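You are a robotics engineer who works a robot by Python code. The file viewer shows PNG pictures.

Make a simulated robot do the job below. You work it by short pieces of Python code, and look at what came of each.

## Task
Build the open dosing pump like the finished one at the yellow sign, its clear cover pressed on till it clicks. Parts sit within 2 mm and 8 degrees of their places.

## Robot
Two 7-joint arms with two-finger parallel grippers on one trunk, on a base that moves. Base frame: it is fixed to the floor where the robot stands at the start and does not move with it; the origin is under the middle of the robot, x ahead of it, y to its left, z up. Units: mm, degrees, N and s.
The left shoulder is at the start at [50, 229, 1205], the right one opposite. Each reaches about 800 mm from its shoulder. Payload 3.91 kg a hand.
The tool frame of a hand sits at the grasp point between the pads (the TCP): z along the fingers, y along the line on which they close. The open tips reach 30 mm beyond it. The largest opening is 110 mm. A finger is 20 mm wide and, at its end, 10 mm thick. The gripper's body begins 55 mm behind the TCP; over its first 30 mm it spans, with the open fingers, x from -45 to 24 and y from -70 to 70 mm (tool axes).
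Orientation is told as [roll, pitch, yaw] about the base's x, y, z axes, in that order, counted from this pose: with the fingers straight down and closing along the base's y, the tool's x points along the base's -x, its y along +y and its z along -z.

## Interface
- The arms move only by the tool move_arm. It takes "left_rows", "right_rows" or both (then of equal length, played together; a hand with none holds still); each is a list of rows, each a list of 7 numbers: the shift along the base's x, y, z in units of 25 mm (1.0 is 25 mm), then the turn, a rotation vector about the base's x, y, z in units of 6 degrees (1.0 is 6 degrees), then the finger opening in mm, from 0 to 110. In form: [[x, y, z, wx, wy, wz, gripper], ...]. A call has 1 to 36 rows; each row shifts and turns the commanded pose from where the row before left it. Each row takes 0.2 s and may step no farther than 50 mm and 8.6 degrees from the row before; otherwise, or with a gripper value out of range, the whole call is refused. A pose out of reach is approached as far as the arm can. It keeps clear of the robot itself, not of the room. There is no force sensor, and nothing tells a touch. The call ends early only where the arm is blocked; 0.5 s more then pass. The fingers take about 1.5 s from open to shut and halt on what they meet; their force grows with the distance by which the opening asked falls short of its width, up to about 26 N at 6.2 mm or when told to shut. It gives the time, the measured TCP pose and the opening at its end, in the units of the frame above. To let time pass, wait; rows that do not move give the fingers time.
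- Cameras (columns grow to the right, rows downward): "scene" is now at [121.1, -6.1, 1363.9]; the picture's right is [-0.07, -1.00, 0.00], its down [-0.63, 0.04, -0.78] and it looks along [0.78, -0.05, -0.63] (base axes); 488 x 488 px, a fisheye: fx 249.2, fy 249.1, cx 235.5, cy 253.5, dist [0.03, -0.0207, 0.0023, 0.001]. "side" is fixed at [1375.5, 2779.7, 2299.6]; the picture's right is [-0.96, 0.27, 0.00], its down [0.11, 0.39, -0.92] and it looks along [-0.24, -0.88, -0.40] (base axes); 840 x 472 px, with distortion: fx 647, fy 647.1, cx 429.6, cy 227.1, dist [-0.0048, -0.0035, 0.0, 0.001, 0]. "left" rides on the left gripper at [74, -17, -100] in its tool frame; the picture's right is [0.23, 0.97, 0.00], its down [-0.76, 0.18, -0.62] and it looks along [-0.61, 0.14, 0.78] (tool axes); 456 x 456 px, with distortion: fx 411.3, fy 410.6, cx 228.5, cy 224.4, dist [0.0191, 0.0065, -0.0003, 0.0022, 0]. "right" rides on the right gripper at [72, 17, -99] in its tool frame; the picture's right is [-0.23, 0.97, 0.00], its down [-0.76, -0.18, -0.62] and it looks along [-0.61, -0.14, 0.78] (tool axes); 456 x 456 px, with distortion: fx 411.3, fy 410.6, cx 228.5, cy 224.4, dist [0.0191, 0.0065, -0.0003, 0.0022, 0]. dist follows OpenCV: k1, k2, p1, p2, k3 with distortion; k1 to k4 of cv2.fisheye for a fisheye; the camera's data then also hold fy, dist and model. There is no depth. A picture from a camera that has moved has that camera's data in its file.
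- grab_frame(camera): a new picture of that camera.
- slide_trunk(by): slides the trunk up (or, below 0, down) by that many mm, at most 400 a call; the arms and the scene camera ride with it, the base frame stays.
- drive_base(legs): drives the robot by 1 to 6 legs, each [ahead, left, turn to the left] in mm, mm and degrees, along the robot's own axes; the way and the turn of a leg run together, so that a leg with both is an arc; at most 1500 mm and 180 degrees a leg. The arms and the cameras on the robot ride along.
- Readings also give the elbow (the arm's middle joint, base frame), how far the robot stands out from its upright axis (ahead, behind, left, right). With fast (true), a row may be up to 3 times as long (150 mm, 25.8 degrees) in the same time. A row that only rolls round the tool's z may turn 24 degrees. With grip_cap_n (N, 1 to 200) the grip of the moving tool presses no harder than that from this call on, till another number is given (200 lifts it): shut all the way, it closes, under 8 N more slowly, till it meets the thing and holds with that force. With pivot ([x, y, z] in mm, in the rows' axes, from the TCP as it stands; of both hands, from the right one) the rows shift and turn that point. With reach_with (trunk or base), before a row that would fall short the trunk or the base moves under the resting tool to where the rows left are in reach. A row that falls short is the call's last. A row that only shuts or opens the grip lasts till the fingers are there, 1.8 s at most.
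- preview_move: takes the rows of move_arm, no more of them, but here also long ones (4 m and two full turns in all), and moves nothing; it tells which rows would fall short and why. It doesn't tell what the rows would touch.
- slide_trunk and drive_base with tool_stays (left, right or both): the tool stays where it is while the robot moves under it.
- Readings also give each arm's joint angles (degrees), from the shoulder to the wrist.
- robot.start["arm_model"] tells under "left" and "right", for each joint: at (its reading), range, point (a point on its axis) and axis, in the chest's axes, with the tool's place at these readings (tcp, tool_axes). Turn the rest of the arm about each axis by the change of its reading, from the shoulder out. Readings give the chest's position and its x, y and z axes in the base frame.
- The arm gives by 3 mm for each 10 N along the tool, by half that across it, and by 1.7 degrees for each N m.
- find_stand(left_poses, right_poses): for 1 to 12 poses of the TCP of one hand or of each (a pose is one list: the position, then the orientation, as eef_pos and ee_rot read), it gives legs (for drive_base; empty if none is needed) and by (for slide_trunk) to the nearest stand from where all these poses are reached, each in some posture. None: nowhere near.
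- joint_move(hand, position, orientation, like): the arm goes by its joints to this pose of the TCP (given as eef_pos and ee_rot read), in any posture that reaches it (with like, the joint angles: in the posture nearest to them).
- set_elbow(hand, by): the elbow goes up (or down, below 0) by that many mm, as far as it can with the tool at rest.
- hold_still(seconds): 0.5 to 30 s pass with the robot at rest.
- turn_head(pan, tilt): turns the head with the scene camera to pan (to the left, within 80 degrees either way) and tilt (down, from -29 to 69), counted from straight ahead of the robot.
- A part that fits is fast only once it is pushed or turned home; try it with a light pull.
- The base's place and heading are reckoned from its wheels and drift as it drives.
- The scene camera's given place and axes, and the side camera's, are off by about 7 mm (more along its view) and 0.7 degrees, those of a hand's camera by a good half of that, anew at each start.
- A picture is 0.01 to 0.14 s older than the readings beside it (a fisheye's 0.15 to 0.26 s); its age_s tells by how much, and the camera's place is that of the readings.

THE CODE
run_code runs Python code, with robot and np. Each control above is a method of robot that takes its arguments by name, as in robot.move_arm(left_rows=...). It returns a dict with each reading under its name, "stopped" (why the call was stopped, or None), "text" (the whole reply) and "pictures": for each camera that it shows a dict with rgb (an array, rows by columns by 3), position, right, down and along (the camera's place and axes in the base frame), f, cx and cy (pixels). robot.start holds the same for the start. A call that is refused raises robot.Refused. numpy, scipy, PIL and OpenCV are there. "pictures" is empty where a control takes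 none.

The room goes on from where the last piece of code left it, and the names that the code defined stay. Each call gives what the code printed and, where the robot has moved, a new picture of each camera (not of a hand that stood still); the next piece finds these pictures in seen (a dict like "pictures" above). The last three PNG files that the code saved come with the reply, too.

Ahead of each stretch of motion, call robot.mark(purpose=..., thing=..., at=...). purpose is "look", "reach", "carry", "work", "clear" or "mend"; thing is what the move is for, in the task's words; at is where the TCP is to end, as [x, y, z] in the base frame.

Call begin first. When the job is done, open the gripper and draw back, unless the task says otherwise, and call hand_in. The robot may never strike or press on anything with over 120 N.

Request:
begin()

```text
The code runs in /workdir/runs/start0.
time: 0.0
left_eef_pos: [392.8, 140.4, 1137.2]
left_ee_rot: [0.1, 0.0, 0.1]
left_opening: 110.0
left_joint angles: [108.6, 41.0, -88.8, 112.1, -71.9, 96.9, -107.6]
left_elbow: [283.2, 417.8, 1285.1]
right_eef_pos: [385.3, -160.0, 1127.4]
right_ee_rot: [-0.1, -0.1, -0.1]
right_opening: 110.0
right_joint angles: [83.7, 40.5, -60.2, 115.5, -83.0, 115.2, -104.7]
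right_elbow: [297.5, -413.0, 1187.9]
trunk travel left (down, up): [-425.0, 78.0]
robot x, y, heading: [-0.7, 2.0, 0.0]
stands out: [437.0, 295.0, 476.0, 487.0]
chest position: [1.0, 0.9, 1205.1]
chest axes: [[1.0, 0.0, 0.0], [0.0, 1.0, 0.0], [0.0, 0.0, 1.0]]
head pan, tilt: [-3.8, 39.0]
at 0 s; pictures: scene, right, left, side
```

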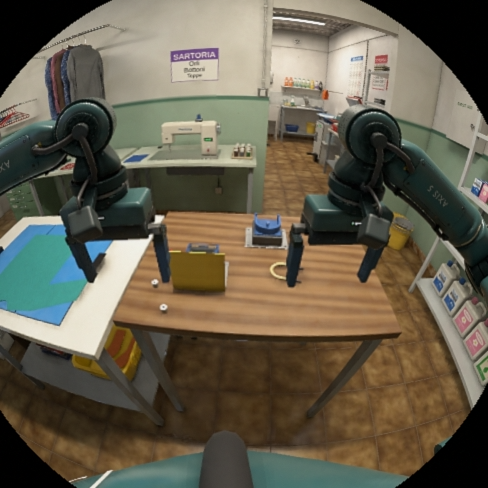

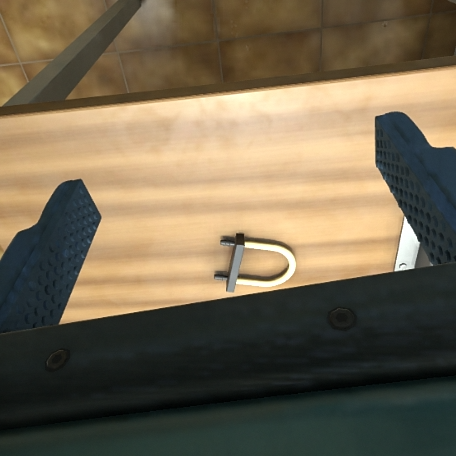

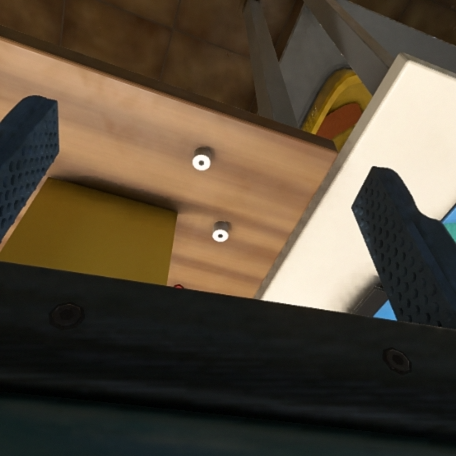

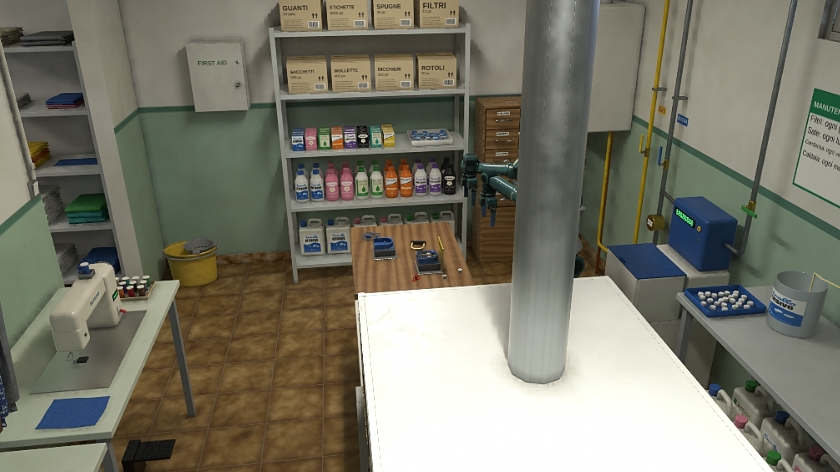

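```python
from PIL import Image
import cv2, os
print(robot.start.keys())
P=robot.start['pictures']
for k,v in P.items():
    print(k,{a:(b if a!='rgb' else b.shape) for a,b in v.items()})
def crop(p,box,s,name):
    im=Image.fromarray(p['rgb'] if isinstance(p,dict) else p).crop(box)
    im=im.resize((int(im.width*s),int(im.height*s)),Image.BICUBIC); im.save(name)
crop(P['scene'],(130,195,330,335),6,'a.png')
crop(P['side'],(345,215,485,300),8,'b.png')
print(robot.start['arm_model'])
```

```text
dict_keys(['stopped', 'text', 'time', 'left_eef_pos', 'left_ee_rot', 'left_opening', 'left_joint angles', 'left_elbow', 'right_eef_pos', 'right_ee_rot', 'right_opening', 'right_joint angles', 'right_elbow', 'trunk travel left (down, up)', 'robot x, y, heading', 'stands out', 'chest position', 'chest axes', 'head pan, tilt', 'pictures', 'arm_model'])
scene {'position': array([ 121.1,   -6.1, 1363.9]), 'right': array([-0.0661, -0.9978,  0.    ]), 'down': array([-0.6285,  0.0417, -0.7767]), 'along': array([ 0.775 , -0.0514, -0.6299]), 'f': 249.2, 'cx': 235.5, 'cy': 253.5, 'fy': 249.1, 'dist': array([ 0.03  , -0.0207,  0.0023,  0.001 ]), 'model': 'fisheye', 'age_s': 0.219, 'rgb': (488, 488, 3)}
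right {'position': array([ 313.1, -142.6, 1227.4]), 'right': array([ 0.2285,  0.9735, -0.0015]), 'down': array([ 0.7604, -0.1774,  0.6247]), 'along': array([ 0.6079, -0.1439, -0.7808]), 'f': 411.3, 'cx': 228.5, 'cy': 224.4, 'fy': 410.6, 'dist': array([ 0.0191,  0.0065, -0.0003,  0.0022,  0.    ]), 'model': 'radial', 'age_s': 0.042, 'rgb': (456, 456, 3)}
left {'position': array([ 319.9,  122.3, 1235. ]), 'right': array([-0.229 ,  0.9735, -0.0011]), 'down': array([0.7598, 0.1794, 0.6249]), 'along': array([ 0.6084,  0.1422, -0.7808]), 'f': 411.3, 'cx': 228.5, 'cy': 224.4, 'fy': 410.6, 'dist': array([ 0.0191,  0.0065, -0.0003,  0.0022,  0.    ]), 'model': 'radial', 'age_s': 0.024, 'rgb': (456, 456, 3)}
side {'position': array([1375.5, 2779.7, 2299.6]), 'right': array([-0.9642,  0.2651,  0.    ]), 'down': array([ 0.1067,  0.3879, -0.9155]), 'along': array([-0.2427, -0.8827, -0.4023]), 'f': 647.0, 'cx': 429.6, 'cy': 227.1, 'fy': 647.1, 'dist': array([-0.0048, -0.0035,  0.    ,  0.001 ,  0.    ]), 'model': 'radial', 'age_s': 0.039, 'rgb': (472, 840, 3)}
{'left': {'at': [108.58, 40.99, -88.85, 112.07, -71.92, 96.9, -107.6], 'range': [[-66.0, 170.0], [-23.0, 147.0], [-147.0, 147.0], [2.0, 144.0], [-164.0, 164.0], [-115.0, 115.0], [-172.0, 172.0]], 'point': [[50.0, 164.6, 0.0], [50.0, 229.0, 0.0], [116.5, 290.0, 22.4], [284.1, 417.2, 79.1], [330.9, 332.9, 96.9], [392.4, 140.0, 121.6], [392.4, 139.9, 66.6]], 'axis': [[0.0, -1.0, 0.0], [-0.3187, 0.0, 0.9479], [-0.7155, -0.6559, -0.2406], [0.3311, -0.0152, -0.9435], [-0.3012, 0.9459, -0.1209], [0.9528, 0.3035, 0.0006], [-0.0008, 0.0005, 1.0]], 'slides': [False, False, False, False, False, False, False], 'tcp': [392.5, 139.9, -68.4], 'tool_axes': [[-1.0, -0.0012, -0.0008], [-0.0012, 1.0, -0.0005], [0.0008, -0.0005, -1.0]]}, 'right': {'at':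 [83.69, 40.46, -60.24, 115.5, -83.0, 115.16, -104.66], 'range': [[-66.0, 170.0], [-23.0, 147.0], [-147.0, 147.0], [2.0, 144.0], [-164.0, 164.0], [-115.0, 115.0], [-172.0, 172.0]], 'point': [[50.0, -164.6, 0.0], [50.0, -229.0, 0.0], [120.3, -289.4, -7.8], [296.7, -417.0, -17.3], [337.7, -339.0, 25.8], [384.4, -160.4, 112.6], [384.4, -160.3, 57.6]], 'axis': [[0.0, -1.0, 0.0], [-0.1098, 0.0, -0.994], [0.7562, -0.649, -0.0836], [-0.2249, -0.3777, 0.8982], [0.2291, 0.8755, 0.4255], [-0.9674, 0.2532, 0.0], [0.0001, 0.0003, -1.0]], 'slides': [False, False, False, False, False, False, False], 'tcp': [384.4, -160.3, -77.4], 'tool_axes': [[-1.0, 0.0001, -0.0001], [0.0001, 1.0, 0.0003], [0.0001, 0.0003, -1.0]]}}
at 0 s; pictures: a.png, b.png
```

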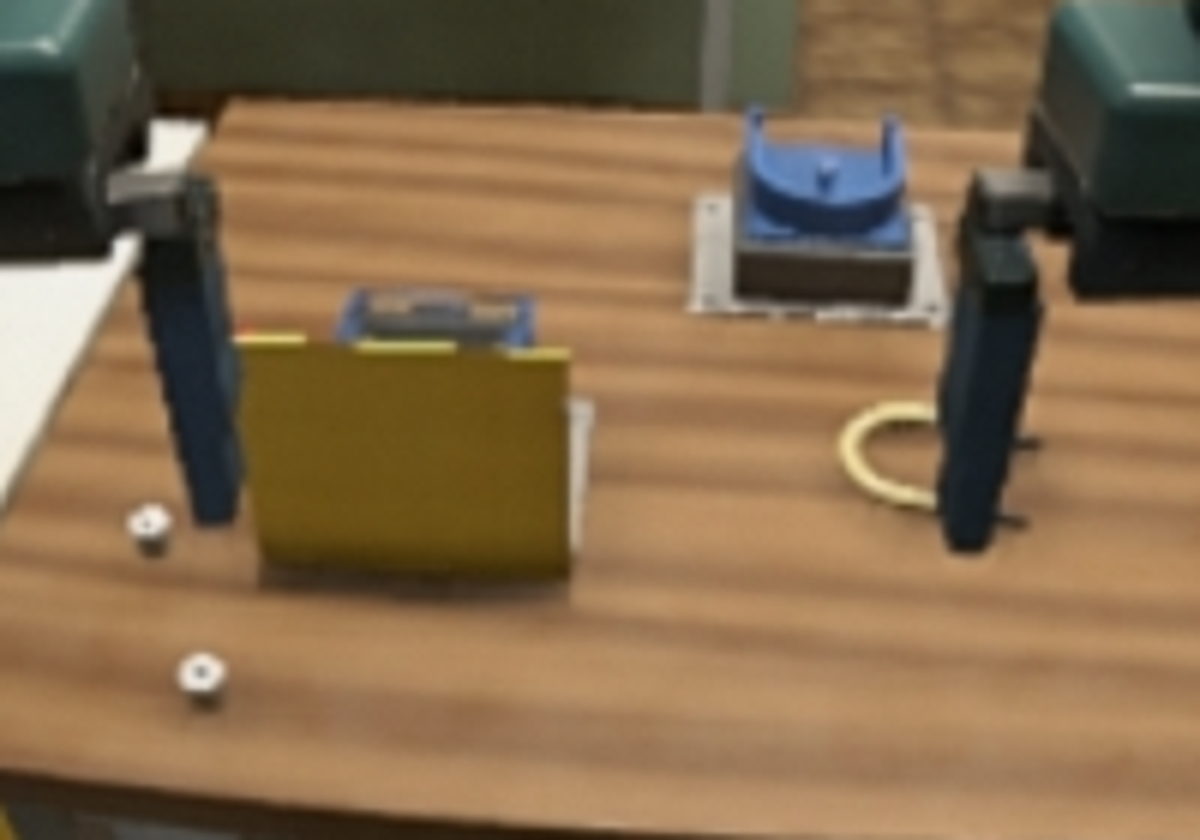

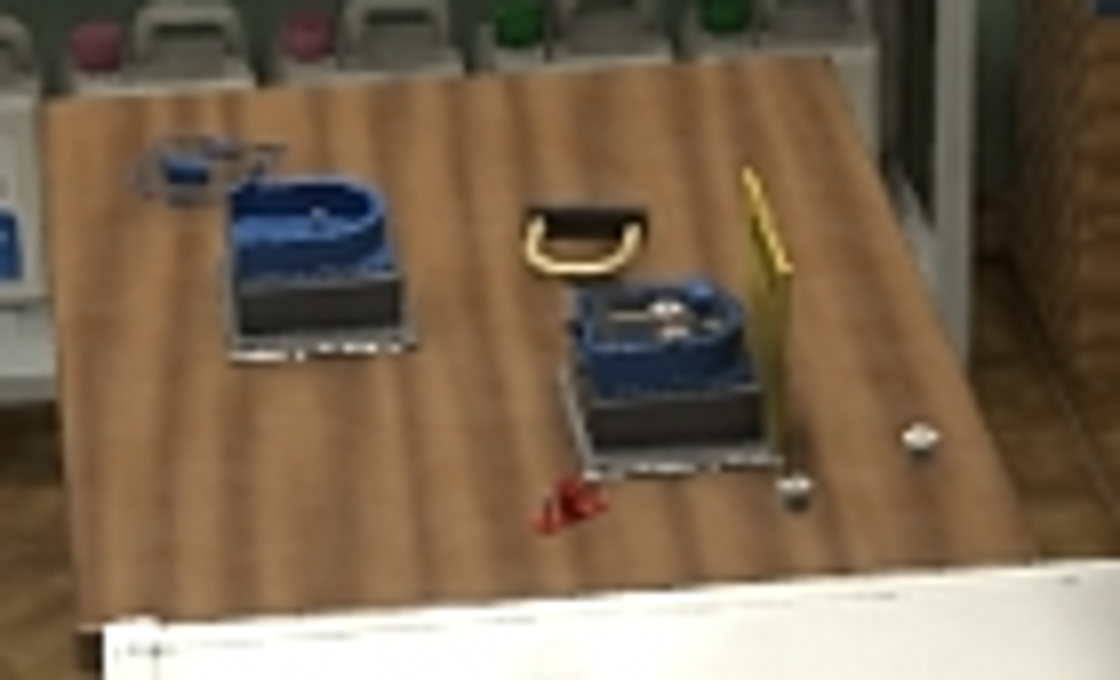

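```python
from scipy.spatial.transform import Rotation as Rot
from scipy.optimize import least_squares
np.set_printoptions(precision=2,suppress=True,linewidth=160)
def KK(p): return np.array([[p['f'],0,p['cx']],[0,p['fy'],p['cy']],[0,0,1.]])
def RR(p):
    M=np.array([p['right'],p['down'],p['along']]).T
    u,s,vt=np.linalg.svd(M); return u@vt
def ray(p,uv):
    pt=np.array(uv,float).reshape(-1,1,2)
    if p['model']=='fisheye': n=cv2.fisheye.undistortPoints(pt,KK(p),np.array(p['dist'],float))
    else: n=cv2.undistortPoints(pt,KK(p),np.array(p['dist'],float))
    n=n.reshape(-1,2); d=np.c_[n,np.ones(len(n))]@RR(p).T
    d/=np.linalg.norm(d,axis=1)[:,None]
    return d if np.ndim(uv)>1 else d[0]
def proj(p,X):
    X=np.array(X,float); c=(X.reshape(-1,3)-p['position'])@RR(p)
    if p['model']=='fisheye': o=cv2.fisheye.projectPoints(c.reshape(-1,1,3),np.zeros(3),np.zeros(3),KK(p),np.array(p['dist'],float))[0]
    else: o=cv2.projectPoints(c.reshape(-1,1,3),np.zeros(3),np.zeros(3),KK(p),np.array(p['dist'],float))[0]
    o=o.reshape(-1,2); return o if X.ndim>1 else o[0]
def onz(p,uv,z):
    d=ray(p,uv); t=(z-p['position'][2])/d[...,2]
    return p['position']+d*(t[...,None] if d.ndim>1 else t)
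def tri(obs):
    A=np.zeros((3,3));b=np.zeros(3)
    for p,uv in obs:
        d=ray(p,uv);M=np.eye(3)-np.outer(d,d);A+=M;b+=M@p['position']
    X=np.linalg.solve(A,b)
    return X,[np.round(proj(p,X)-uv,1) for p,uv in obs]
S=lambda x,y:(130+x/6-.5,195+y/6-.5)
D=lambda x,y:(345+x/8-.5,215+y/8-.5)
print('roller1',tri([(P['scene'],S(202,673)),(P['left'],(201.5,162)),(P['side'],D(920,435))]))
print('roller2',tri([(P['scene'],S(150,522)),(P['left'],(220,235)),(P['side'],D(793,485))]))
print('roller1',tri([(P['scene'],S(202,673)),(P['left'],(201.5,162))]))
print('roller2',tri([(P['scene'],S(150,522)),(P['left'],(220,235))]))
print('shaft',tri([(P['scene'],S(826,165)),(P['side'],D(320,213))]))
print('tube apex',tri([(P['scene'],S(848,450)),(P['side'],D(580,270)),(P['right'],(292,264))]))
print('sign TL',tri([(P['scene'],S(238,340)),(P['side'],D(790,268))]))
print('sign TR',tri([(P['scene'],S(570,355)),(P['side'],D(747,172))]))
print('table corner',tri([(P['scene'],(401,333)),(P['side'],D(830,58))]))
print('table corner',tri([(P['scene'],S(232,100)),(P['side'],D(80,630))]))
```

```text
roller1 (array([516.89, 150.77, 875.2 ]), [array([0.3, 1. ]), array([ 9.8, -8.7]), array([-2.6, -1.6])])
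roller2 (array([606.72, 189.  , 874.97]), [array([0.2, 1.4]), array([ 8.2, -6.2]), array([-2.5, -1.9])])
roller1 (array([518.1 , 146.11, 884.55]), [array([ 1.4, -1.7]), array([ 4.4, -3.8])])
roller2 (array([593.84, 179.94, 898.42]), [array([ 0.8, -1.3]), array([ 2.6, -2.9])])
shaft (array([ 811.06, -153.3 ,  921.96]), [array([-1.2,  2.5]), array([-0.9, -1.5])])
tube apex (array([ 649.9 , -143.18,  868.92]), [array([-0.8, -0.3]), array([-2., -2.]), array([  1.9, -12.2])])
sign TL (array([589.05, 130.39, 986.43]), [array([-2.2,  4.3]), array([-1.8, -1.7])])
sign TR (array([573.93,  -5.78, 985.99]), [array([-1.8,  3.6]), array([-1.3, -1.5])])
table corner (array([ 379.02, -461.45,  849.67]), [array([-1.2,  2.5]), array([-0.8, -1. ])])
table corner (array([1030.38,  220.88,  857.29]), [array([-1. ,  2.1]), array([-1.4, -1.7])])
at 0 s; pictures: none, as the robot has not moved
```

```python
print('cover',onz(P['side'],D(185,172),878),onz(P['side'],D(210,175),862))
print('rotor',onz(P['side'],D(570,505),866))
print('model',onz(P['side'],D(665,320),925))
print('table corners side',[onz(P['side'],D(*q),857) for q in [(45,100),(830,58),(80,630),(1035,560)]])
print('table corners scene',[onz(P['scene'],q,857) for q in [(401,333),(113,319),S(232,100)]])
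print('leg feet scene',[onz(P['scene'],q,0) for q in [(310,416),(181,409),(161,424)]])
print('white corner',onz(P['scene'],(98,357),860))
print('shelf feet', [onz(P['side'],q,0) for q in [(295,283),(465,275)]],onz(P['scene'],(413,285),0))
crop(P['scene'],(0,0,488,488),2.2,'a.png')
crop(P['side'],(300,120,660,340),3.5,'b.png')
print(robot.find_stand(right_poses=[[811,-153,920,0,0,0]]))
print(robot.find_stand(right_poses=[[811,-153,920,0,0,0],[900,-300,880,0,0,0]]))
```

```text
cover [ 865.5  -313.61  878.  ] [ 844.5  -339.22  862.  ]
rotor [728.81 183.21 866.  ]
model [642.37  77.34 925.  ]
table corners side [array([ 929.88, -503.82,  857.  ]), array([ 383.74, -430.08,  857.  ]), array([1026.97,  237.74,  857.  ]), array([482.79, 302.75, 857.  ])]
table corners scene [array([ 381.8 , -463.04,  857.  ]), array([492.81, 292.5 , 857.  ]), array([1049.1 ,  219.44,  857.  ])]
leg feet scene [array([ 407.58, -420.98,    0.  ]), array([504.94, 259.59,   0.  ]), array([413.67, 364.49,   0.  ])]
white corner [375.25 302.45 860.  ]
shelf feet [array([ 1219.26, -1540.17,     0.  ]), array([  -31.21, -1327.24,     0.  ])] [ 1256.57 -1646.81     0.  ]
{'stopped': None, 'text': 'legs: [[300.0, 0.0, 0.0]]\nby: 0.0', 'legs': [[300.0, 0.0, 0.0]], 'by': 0.0, 'pictures': {}}
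{'stopped': None, 'text': 'legs: [[225.0, -150.0, 0.0], [0.0, 0.0, 60.0]]\nby: 0.0', 'legs': [[225.0, -150.0, 0.0], [0.0, 0.0, 60.0]], 'by': 0.0, 'pictures': {}}
at 0 s; pictures: scene, side, a.png, b.png
```

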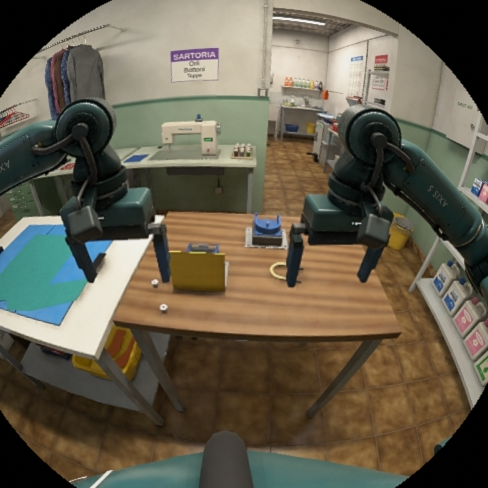

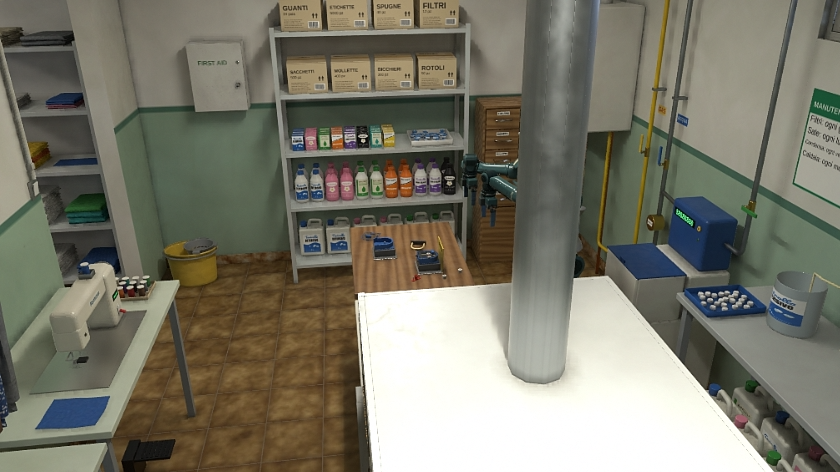

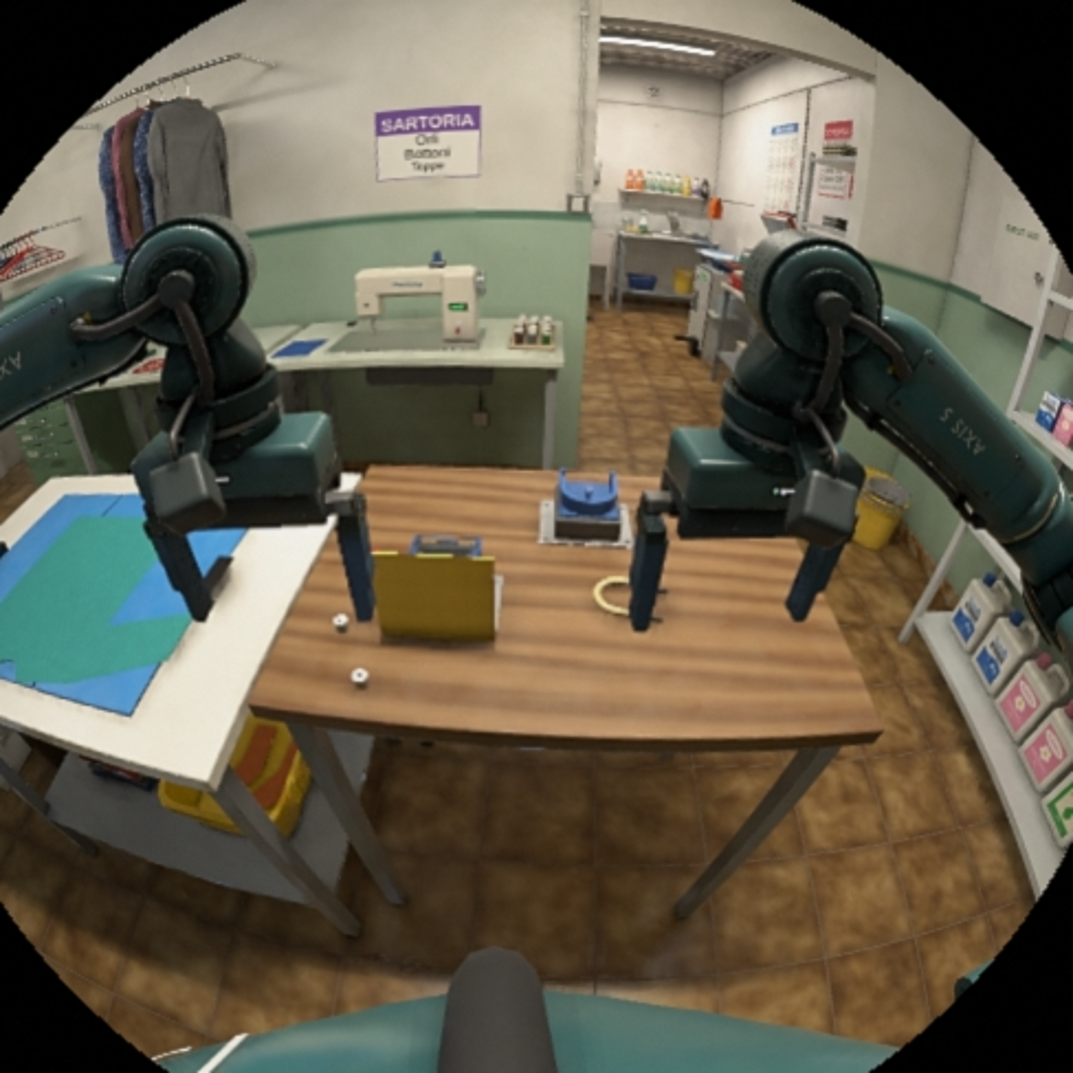

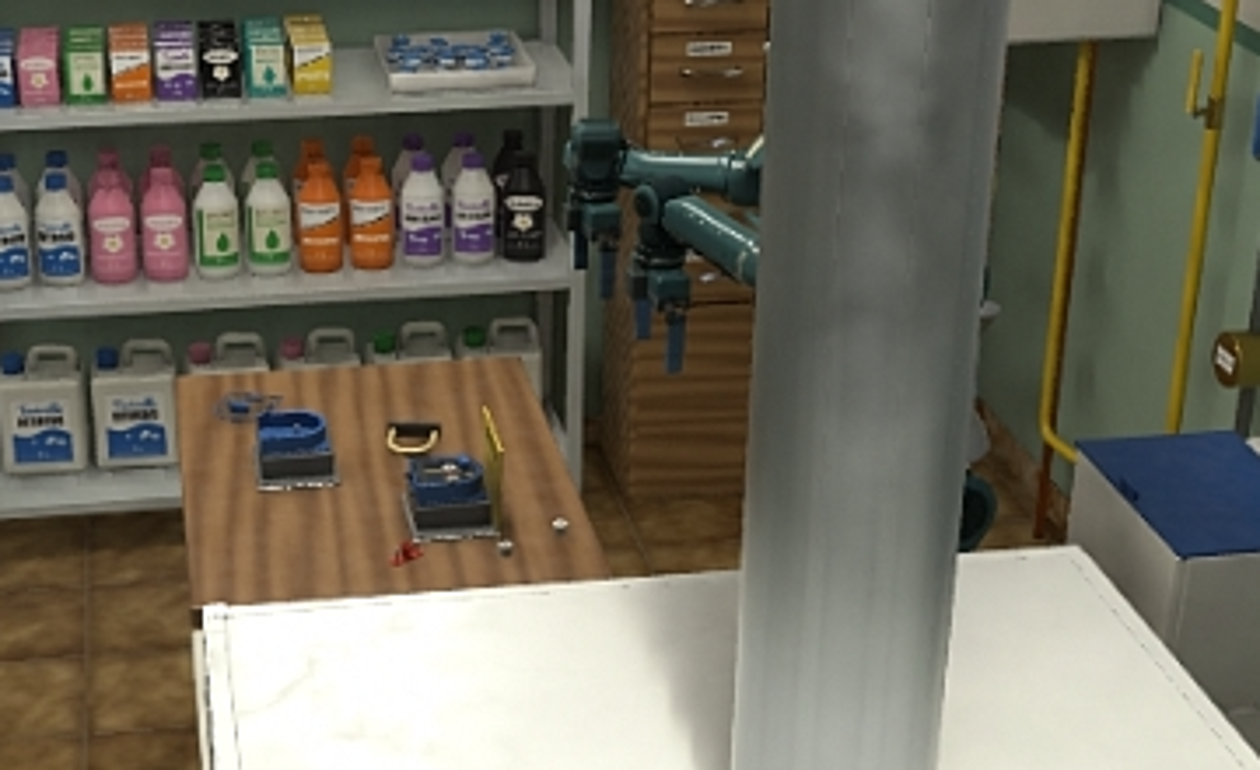

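```python
robot.mark(purpose="reach",thing="the open dosing pump",at=[555,-257,1127])
r=robot.drive_base(legs=[[198,-27,-8.4]])
print(r['text'])
```

```text
time: 1.9
left_eef_pos: [606.1, 39.6, 1136.4]
left_ee_rot: [0.0, -0.1, -8.4]
left_opening: 110.0
left_joint angles: [108.6, 41.0, -88.8, 112.1, -71.9, 96.9, -107.6]
left_elbow: [538.8, 332.5, 1281.5]
right_eef_pos: [553.7, -255.7, 1128.2]
right_ee_rot: [0.0, -0.1, -8.4]
right_opening: 110.0
right_joint angles: [83.7, 40.5, -60.2, 115.5, -83.0, 115.2, -104.7]
right_elbow: [428.5, -498.5, 1188.9]
trunk travel left (down, up): [-425.0, 78.0]
robot x, y, heading: [199.0, -40.9, -8.5]
stands out: [438.0, 295.0, 476.0, 487.0]
chest position: [197.4, -42.1, 1204.5]
chest axes: [[0.9892, -0.1467, -0.0004], [0.1467, 0.9892, 0.0001], [0.0004, -0.0002, 1.0]]
head pan, tilt: [-3.8, 39.0]
at 2 s; pictures: scene, right, left, side
```

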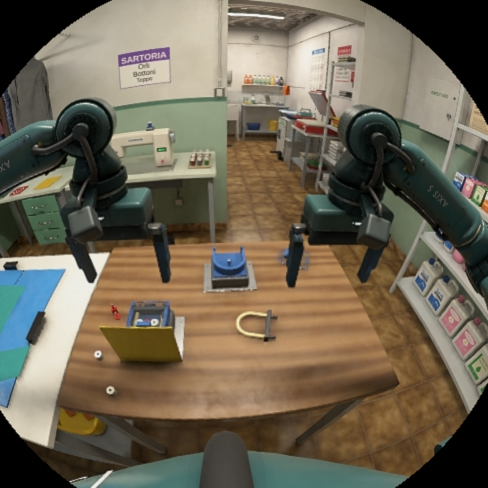

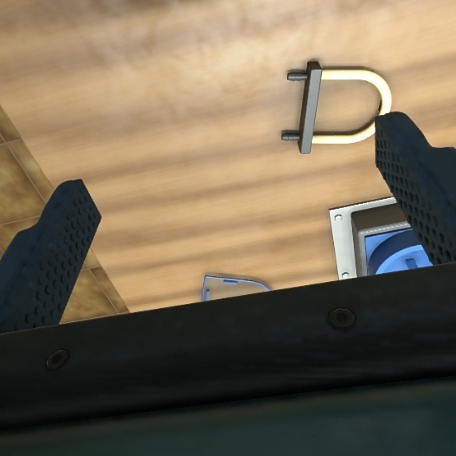

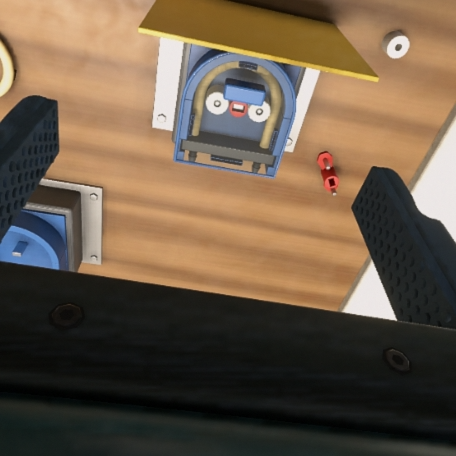

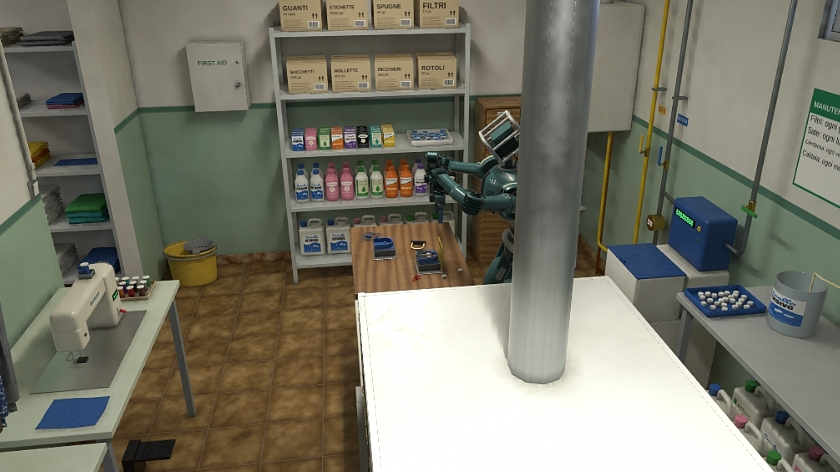

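```python
P1=dict(seen)
def avg(cam,n=6):
    ps=[robot.grab_frame(camera=cam)['pictures'][cam] for _ in range(n)]
    p=dict(ps[-1]); p['rgb']=np.mean([q['rgb'].astype(float) for q in ps],0).round().astype(np.uint8); return p
for c in ['left','right','scene','side']: P1[c]=avg(c)
crop(P1['left'],(140,20,360,210),5.5,'a.png')
crop(P1['side'],(400,100,560,300),5,'b.png')
crop(P1['scene'],(85,230,325,405),5,'c.png')
```

```text
at 2 s; pictures: a.png, b.png, c.png
```

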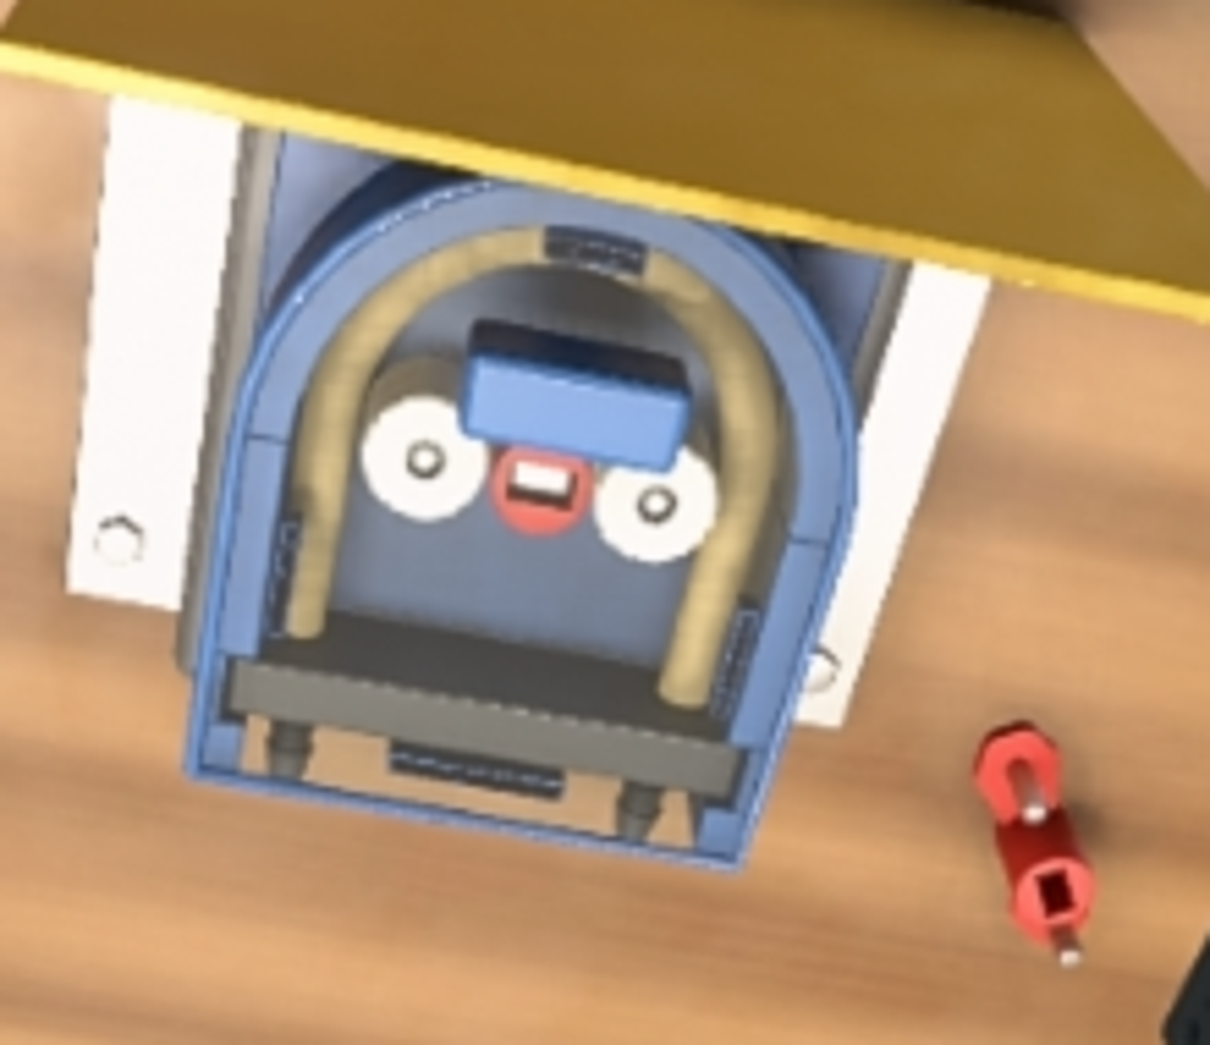

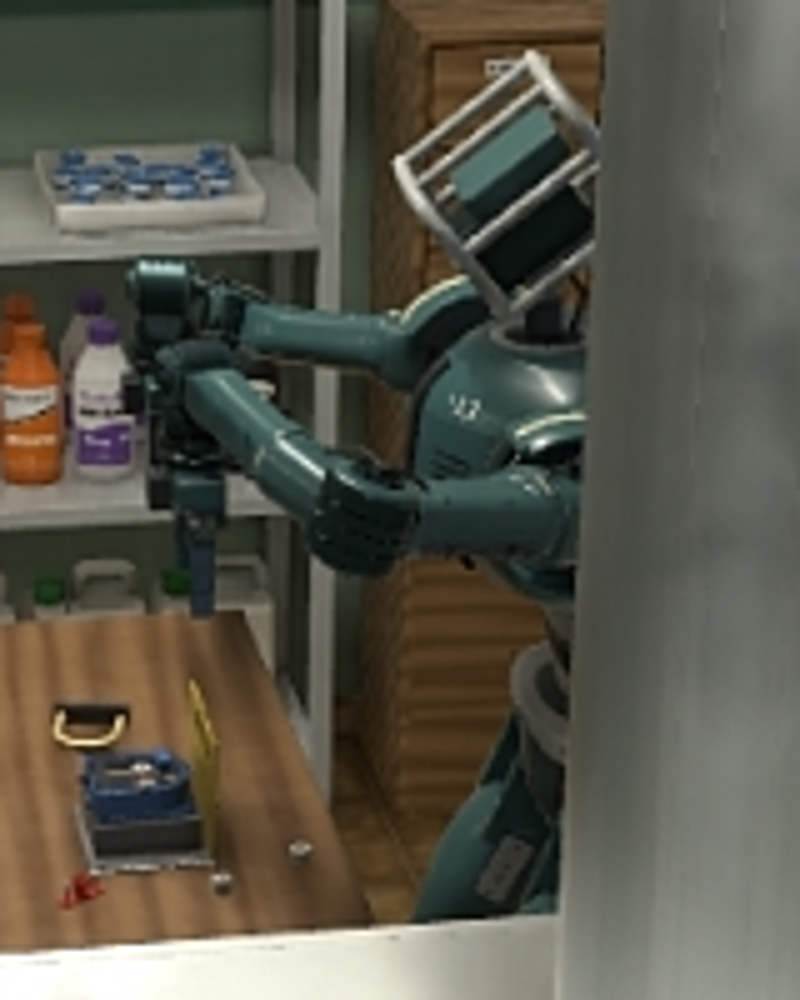

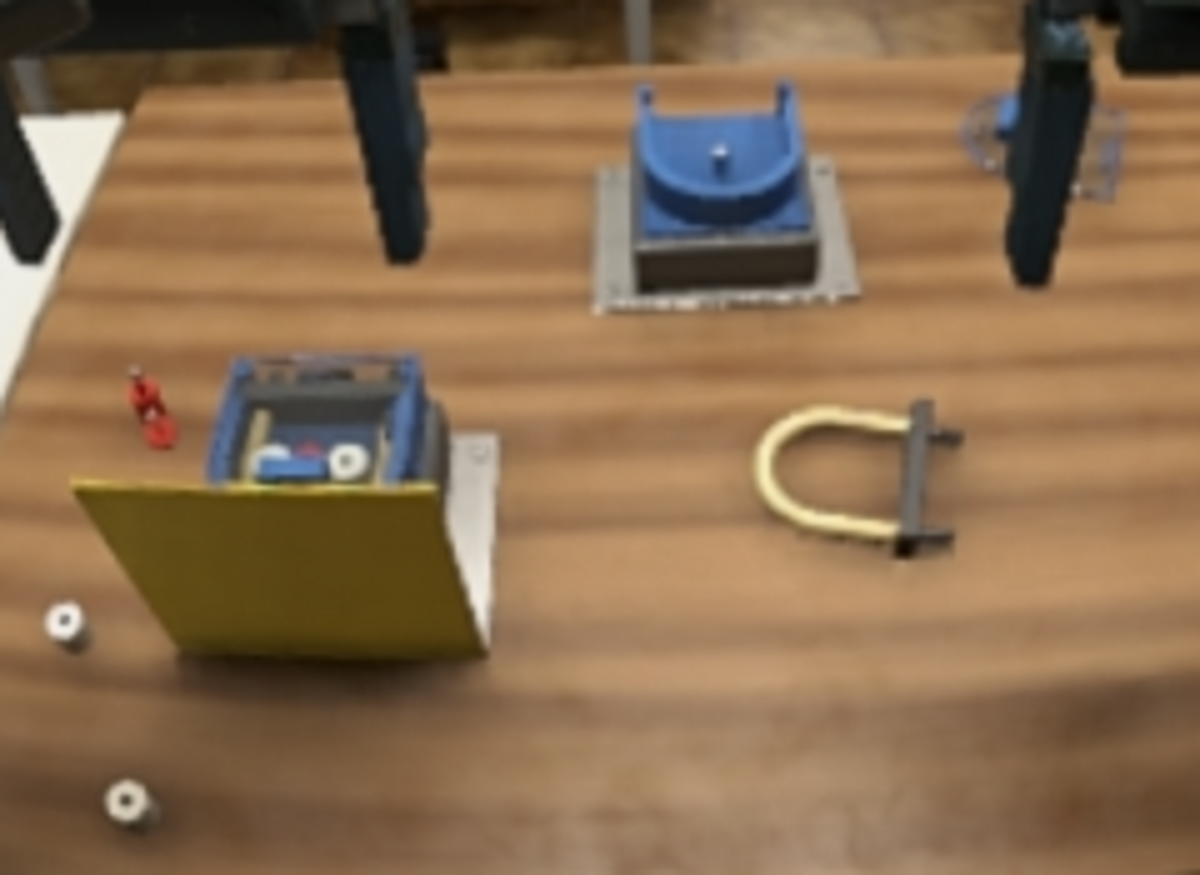

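```python
th=np.radians(-8.4); Tn=np.array([[np.cos(th),np.sin(th),0],[-np.sin(th),np.cos(th),0],[0,0,1]])
def nt(X): return np.array(X)@Tn.T
def xy(X): return np.array(X)@Tn
def ont(p,uv,t):
    d=ray(p,uv); s=(t-nt(p['position'])[1])/nt(d)[1]; return nt(p['position']+s*d)
B=lambda x,y:(400+x/5-.5,100+y/5-.5)
print('robot',nt([199,-41,0]))
for nm,q in [('knee',(410,920)),('thigh',(440,830)),('thigh top',(470,790)),('hip',(512,680)),('chest',(412,430)),('chest low',(480,560))]:
    print(nm,[ont(P1['side'],B(*q),t) for t in (-70,-12,50)])
C=lambda x,y:(85+x/5-.5,230+y/5-.5)
A=lambda x,y:(140+x/5.5-.5,20+y/5.5-.5)
def T(nm,obs):
    X,e=tri(obs); print(nm,X,'nt',nt(X),e); return X
T('roller2',[(P['scene'],S(150,522)),(P1['scene'],C(64,621)),(P['side'],D(793,485))])
T('roller2 L',[(P['left'],(220,235)),(P1['left'],(398.5,46.5))])
T('roller1',[(P['scene'],S(202,673)),(P1['scene'],C(126,801)),(P['side'],D(920,435))])
T('shaft',[(P['scene'],S(826,165)),(P1['scene'],C(720,150)),(P['side'],D(320,213))])
T('rotor pin far',[(P1['scene'],C(134,372)),(P1['left'],A(1070,957))])
T('model roller R',[(P1['scene'],C(347,460)),(P1['left'],A(425,458))])
T('model plate corner',[(P1['scene'],C(498,436)),(P1['left'],A(68,592))])
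print('edge',nt(onz(P1['scene'],[(399,384),(57,407),(230,414)],857)))
```

```text
robot [202.85 -11.49   0.  ]
knee [array([302.78, -70.  , 614.39]), array([315.3 , -12.  , 646.75]), array([328.68,  50.  , 681.34])]
thigh [array([273.72, -70.  , 721.63]), array([286.8 , -12.  , 751.93]), array([300.77,  50.  , 784.32])]
thigh top [array([242.94, -70.  , 767.42]), array([256.6 , -12.  , 796.84]), array([271.21,  50.  , 828.29])]
hip [array([203.17, -70.  , 893.71]), array([217.6, -12. , 920.7]), array([233.03,  50.  , 949.56])]
chest [array([ 319.18,  -70.  , 1177.42]), array([ 331.38,  -12.  , 1198.97]), array([ 344.42,   50.  , 1222.  ])]
chest low [array([ 243.13,  -70.  , 1031.75]), array([ 256.79,  -12.  , 1056.09]), array([ 271.4 ,   50.  , 1082.11])]
roller2 [606.62 195.88 874.74] nt [571.5  282.4  874.74] [array([-2.1,  1.6]), array([0.5, 2.2]), array([-2. , -1.2])]
roller2 L [619.78 181.95 872.2 ] nt [586.56 270.53 872.2 ] [array([-0.3, -0.3]), array([0.5, 0.4])]
roller1 [515.35 157.25 874.49] nt [486.85 230.84 874.49] [array([-2.2,  1.7]), array([0.7, 2. ]), array([-1.9, -0.9])]
shaft [ 813.52 -153.25  924.61] nt [827.18 -32.77 924.61] [array([-1.3,  1.4]), array([-0.1,  2.4]), array([-1.4, -2. ])]
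rotor pin far [753.68 164.42 890.86] nt [721.57 272.76 890.86] [array([ 2.5, -1.2]), array([ 7.4, -2.2])]
model roller R [652.07  38.58 930.28] nt [639.44 133.43 930.28] [array([ 2.1, -1.9]), array([ 6.9, -4.5])]
model plate corner [706.78 -22.04 864.6 ] nt [702.41  81.44 864.6 ] [array([ 1.5, -2.2]), array([ 5.1, -5. ])]
edge [[ 448.17 -400.59  857.  ]
 [ 433.64  370.1   857.  ]
 [ 451.95  -16.09  857.  ]]
at 2 s; pictures: none, as the robot has not moved
```

```python
R0=np.diag([-1.,1,-1])
def Rtool(rpy): return Rot.from_euler('xyz',rpy,degrees=True).as_matrix()@R0
def pose(r,h): return np.array(r[h+'_eef_pos'],float),Rtool(r[h+'_ee_rot'])
for rr,PP in [(robot.start,P),(r,P1)]:
    for h in ['left','right']:
        t,R=pose(rr,h); p=PP[h]
        print(h,R.T@(p['position']-t),(R.T@RR(p)).T.round(4).tolist())
r1=r
def rows_to(p0,R0_,p1,R1,g0,g1,step=40,rstep=8,n=None):
    d=np.array(p1)-p0; w=Rot.from_matrix(R1@R0_.T).as_rotvec(degrees=True)
    if n is None: n=max(1,int(np.ceil(max(np.linalg.norm(d)/step,np.linalg.norm(w)/rstep))))
    return [list(d/n/25)+list(w/n/6)+[g0+(g1-g0)*(i+1)/n] for i in range(n)]
def prev(h,wps,rr,dn=0):
    t,R=pose(rr,h); rows=[]
    for (n_,t_,z_,yaw) in wps:
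        p=xy([n_-dn,t_,z_]); R1=Rtool([0,0,yaw-8.4]); rows+=rows_to(t,R,p,R1,50,50,n=2); t,R=p,R1
    print(h,robot.preview_move(**{h+'_rows':rows})['text'])
prev('left',[(705,280,960,0),(705,280,895,0),(705,280,1000,0),(827,-33,1000,-90),(827,-33,945,-90),(827,-33,1040,-90),(580,275,1040,-90),(580,275,890,-90),(580,275,1040,-90),(490,228,1040,-90),(490,228,890,-90)],r,85)
prev('right',[(668,-110,960,0),(668,-110,895,0),(668,-110,1000,0),(865,-33,1000,90),(865,-33,950,90),(865,-33,1000,90),(901,-184,1000,0),(901,-184,895,0),(901,-184,1000,0),(815,-33,1000,90)],r,85)
```

```text
left [ 72.93 -17.8  -97.83] [[0.2273, 0.9738, 0.0028], [-0.7602, 0.1792, -0.6245], [-0.6087, 0.1398, 0.781]]
right [  72.06   17.1  -100.16] [[-0.2268, 0.9739, 0.0002], [-0.7618, -0.1772, -0.6231], [-0.6068, -0.1415, 0.7822]]
left [ 72.18 -17.96 -98.63] [[0.2276, 0.9738, -0.0003], [-0.7622, 0.1779, -0.6224], [-0.606, 0.1419, 0.7827]]
right [ 71.46  17.52 -99.22] [[-0.2277, 0.9737, -0.0019], [-0.7619, -0.1794, -0.6224], [-0.6064, -0.1402, 0.7827]]
left left hand would fall short: row 8, 9, 10, 11, 12, 13, 14, 15, 16, 17, 18, 19, 20, 21, 22 (row 8: joint 7 at its end (1 is at the shoulder); short by 132.0 mm and 35.0 degrees; the last pose is in reach with the trunk moved by 50.0 mm; with reach_with the robot looks for a place from which the rows are in reach)
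right right hand would fall short: row 8, 9, 10, 11, 12, 13, 14, 19, 20 (row 8: joint 7 at its end (1 is at the shoulder); short by 81.0 mm and 34.0 degrees; another posture of the arm reaches the last pose; with reach_with the robot looks for a place from which the rows are in reach)
at 2 s; pictures: scene, side
```

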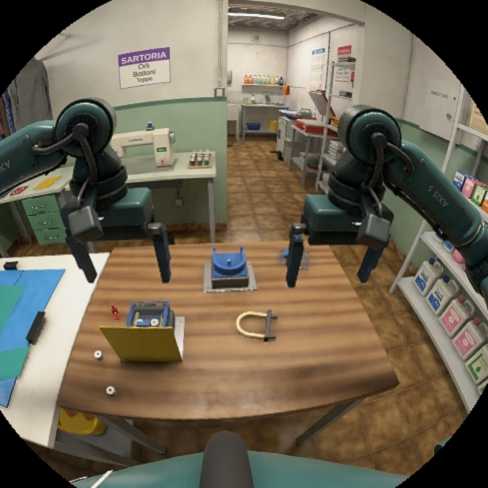

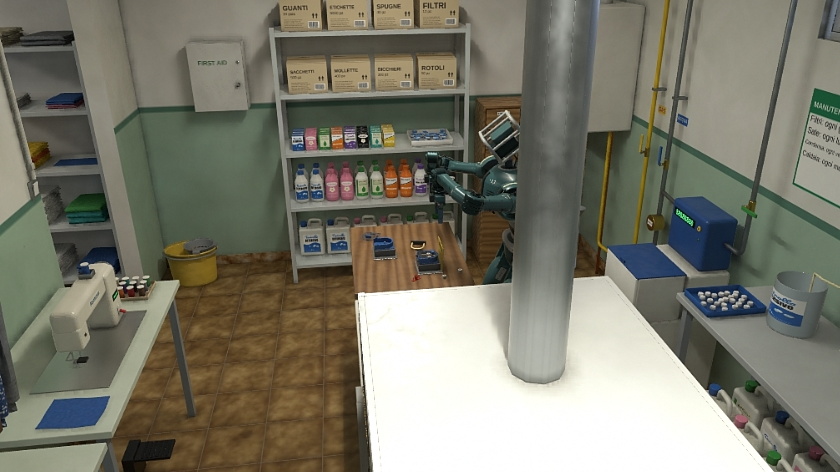

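```python
prev('left',[(705,280,960,0),(705,280,895,0),(705,280,1000,0),(827,-33,1000,90),(827,-33,945,90),(827,-33,1040,90),(580,275,1040,30),(580,275,890,30),(580,275,1040,30),(490,228,1040,0),(490,228,890,0)],r,85)
prev('right',[(668,-110,1060,-90),(668,-110,960,-180),(668,-110,895,-180),(668,-110,1000,-180),(865,-33,1000,-90),(865,-33,950,-90),(865,-33,1000,-90),(901,-184,1000,-180),(901,-184,895,-180),(901,-184,1000,-180),(815,-33,1000,-90)],r,85)
crop(P1['right'],(180,40,440,320),4,'a.png')
crop(P1['left'],(0,160,130,290),8,'b.png')
```

```text
left left hand would fall short: row 19, 20, 21, 22 (row 19: joint 4 at its end (1 is at the shoulder); short by 27.0 mm and 8.0 degrees; the last pose is in reach with the trunk moved by 50.0 mm; with reach_with the robot looks for a place from which the rows are in reach)
right every row is in reach
at 2 s; pictures: scene, side, a.png, b.png
```

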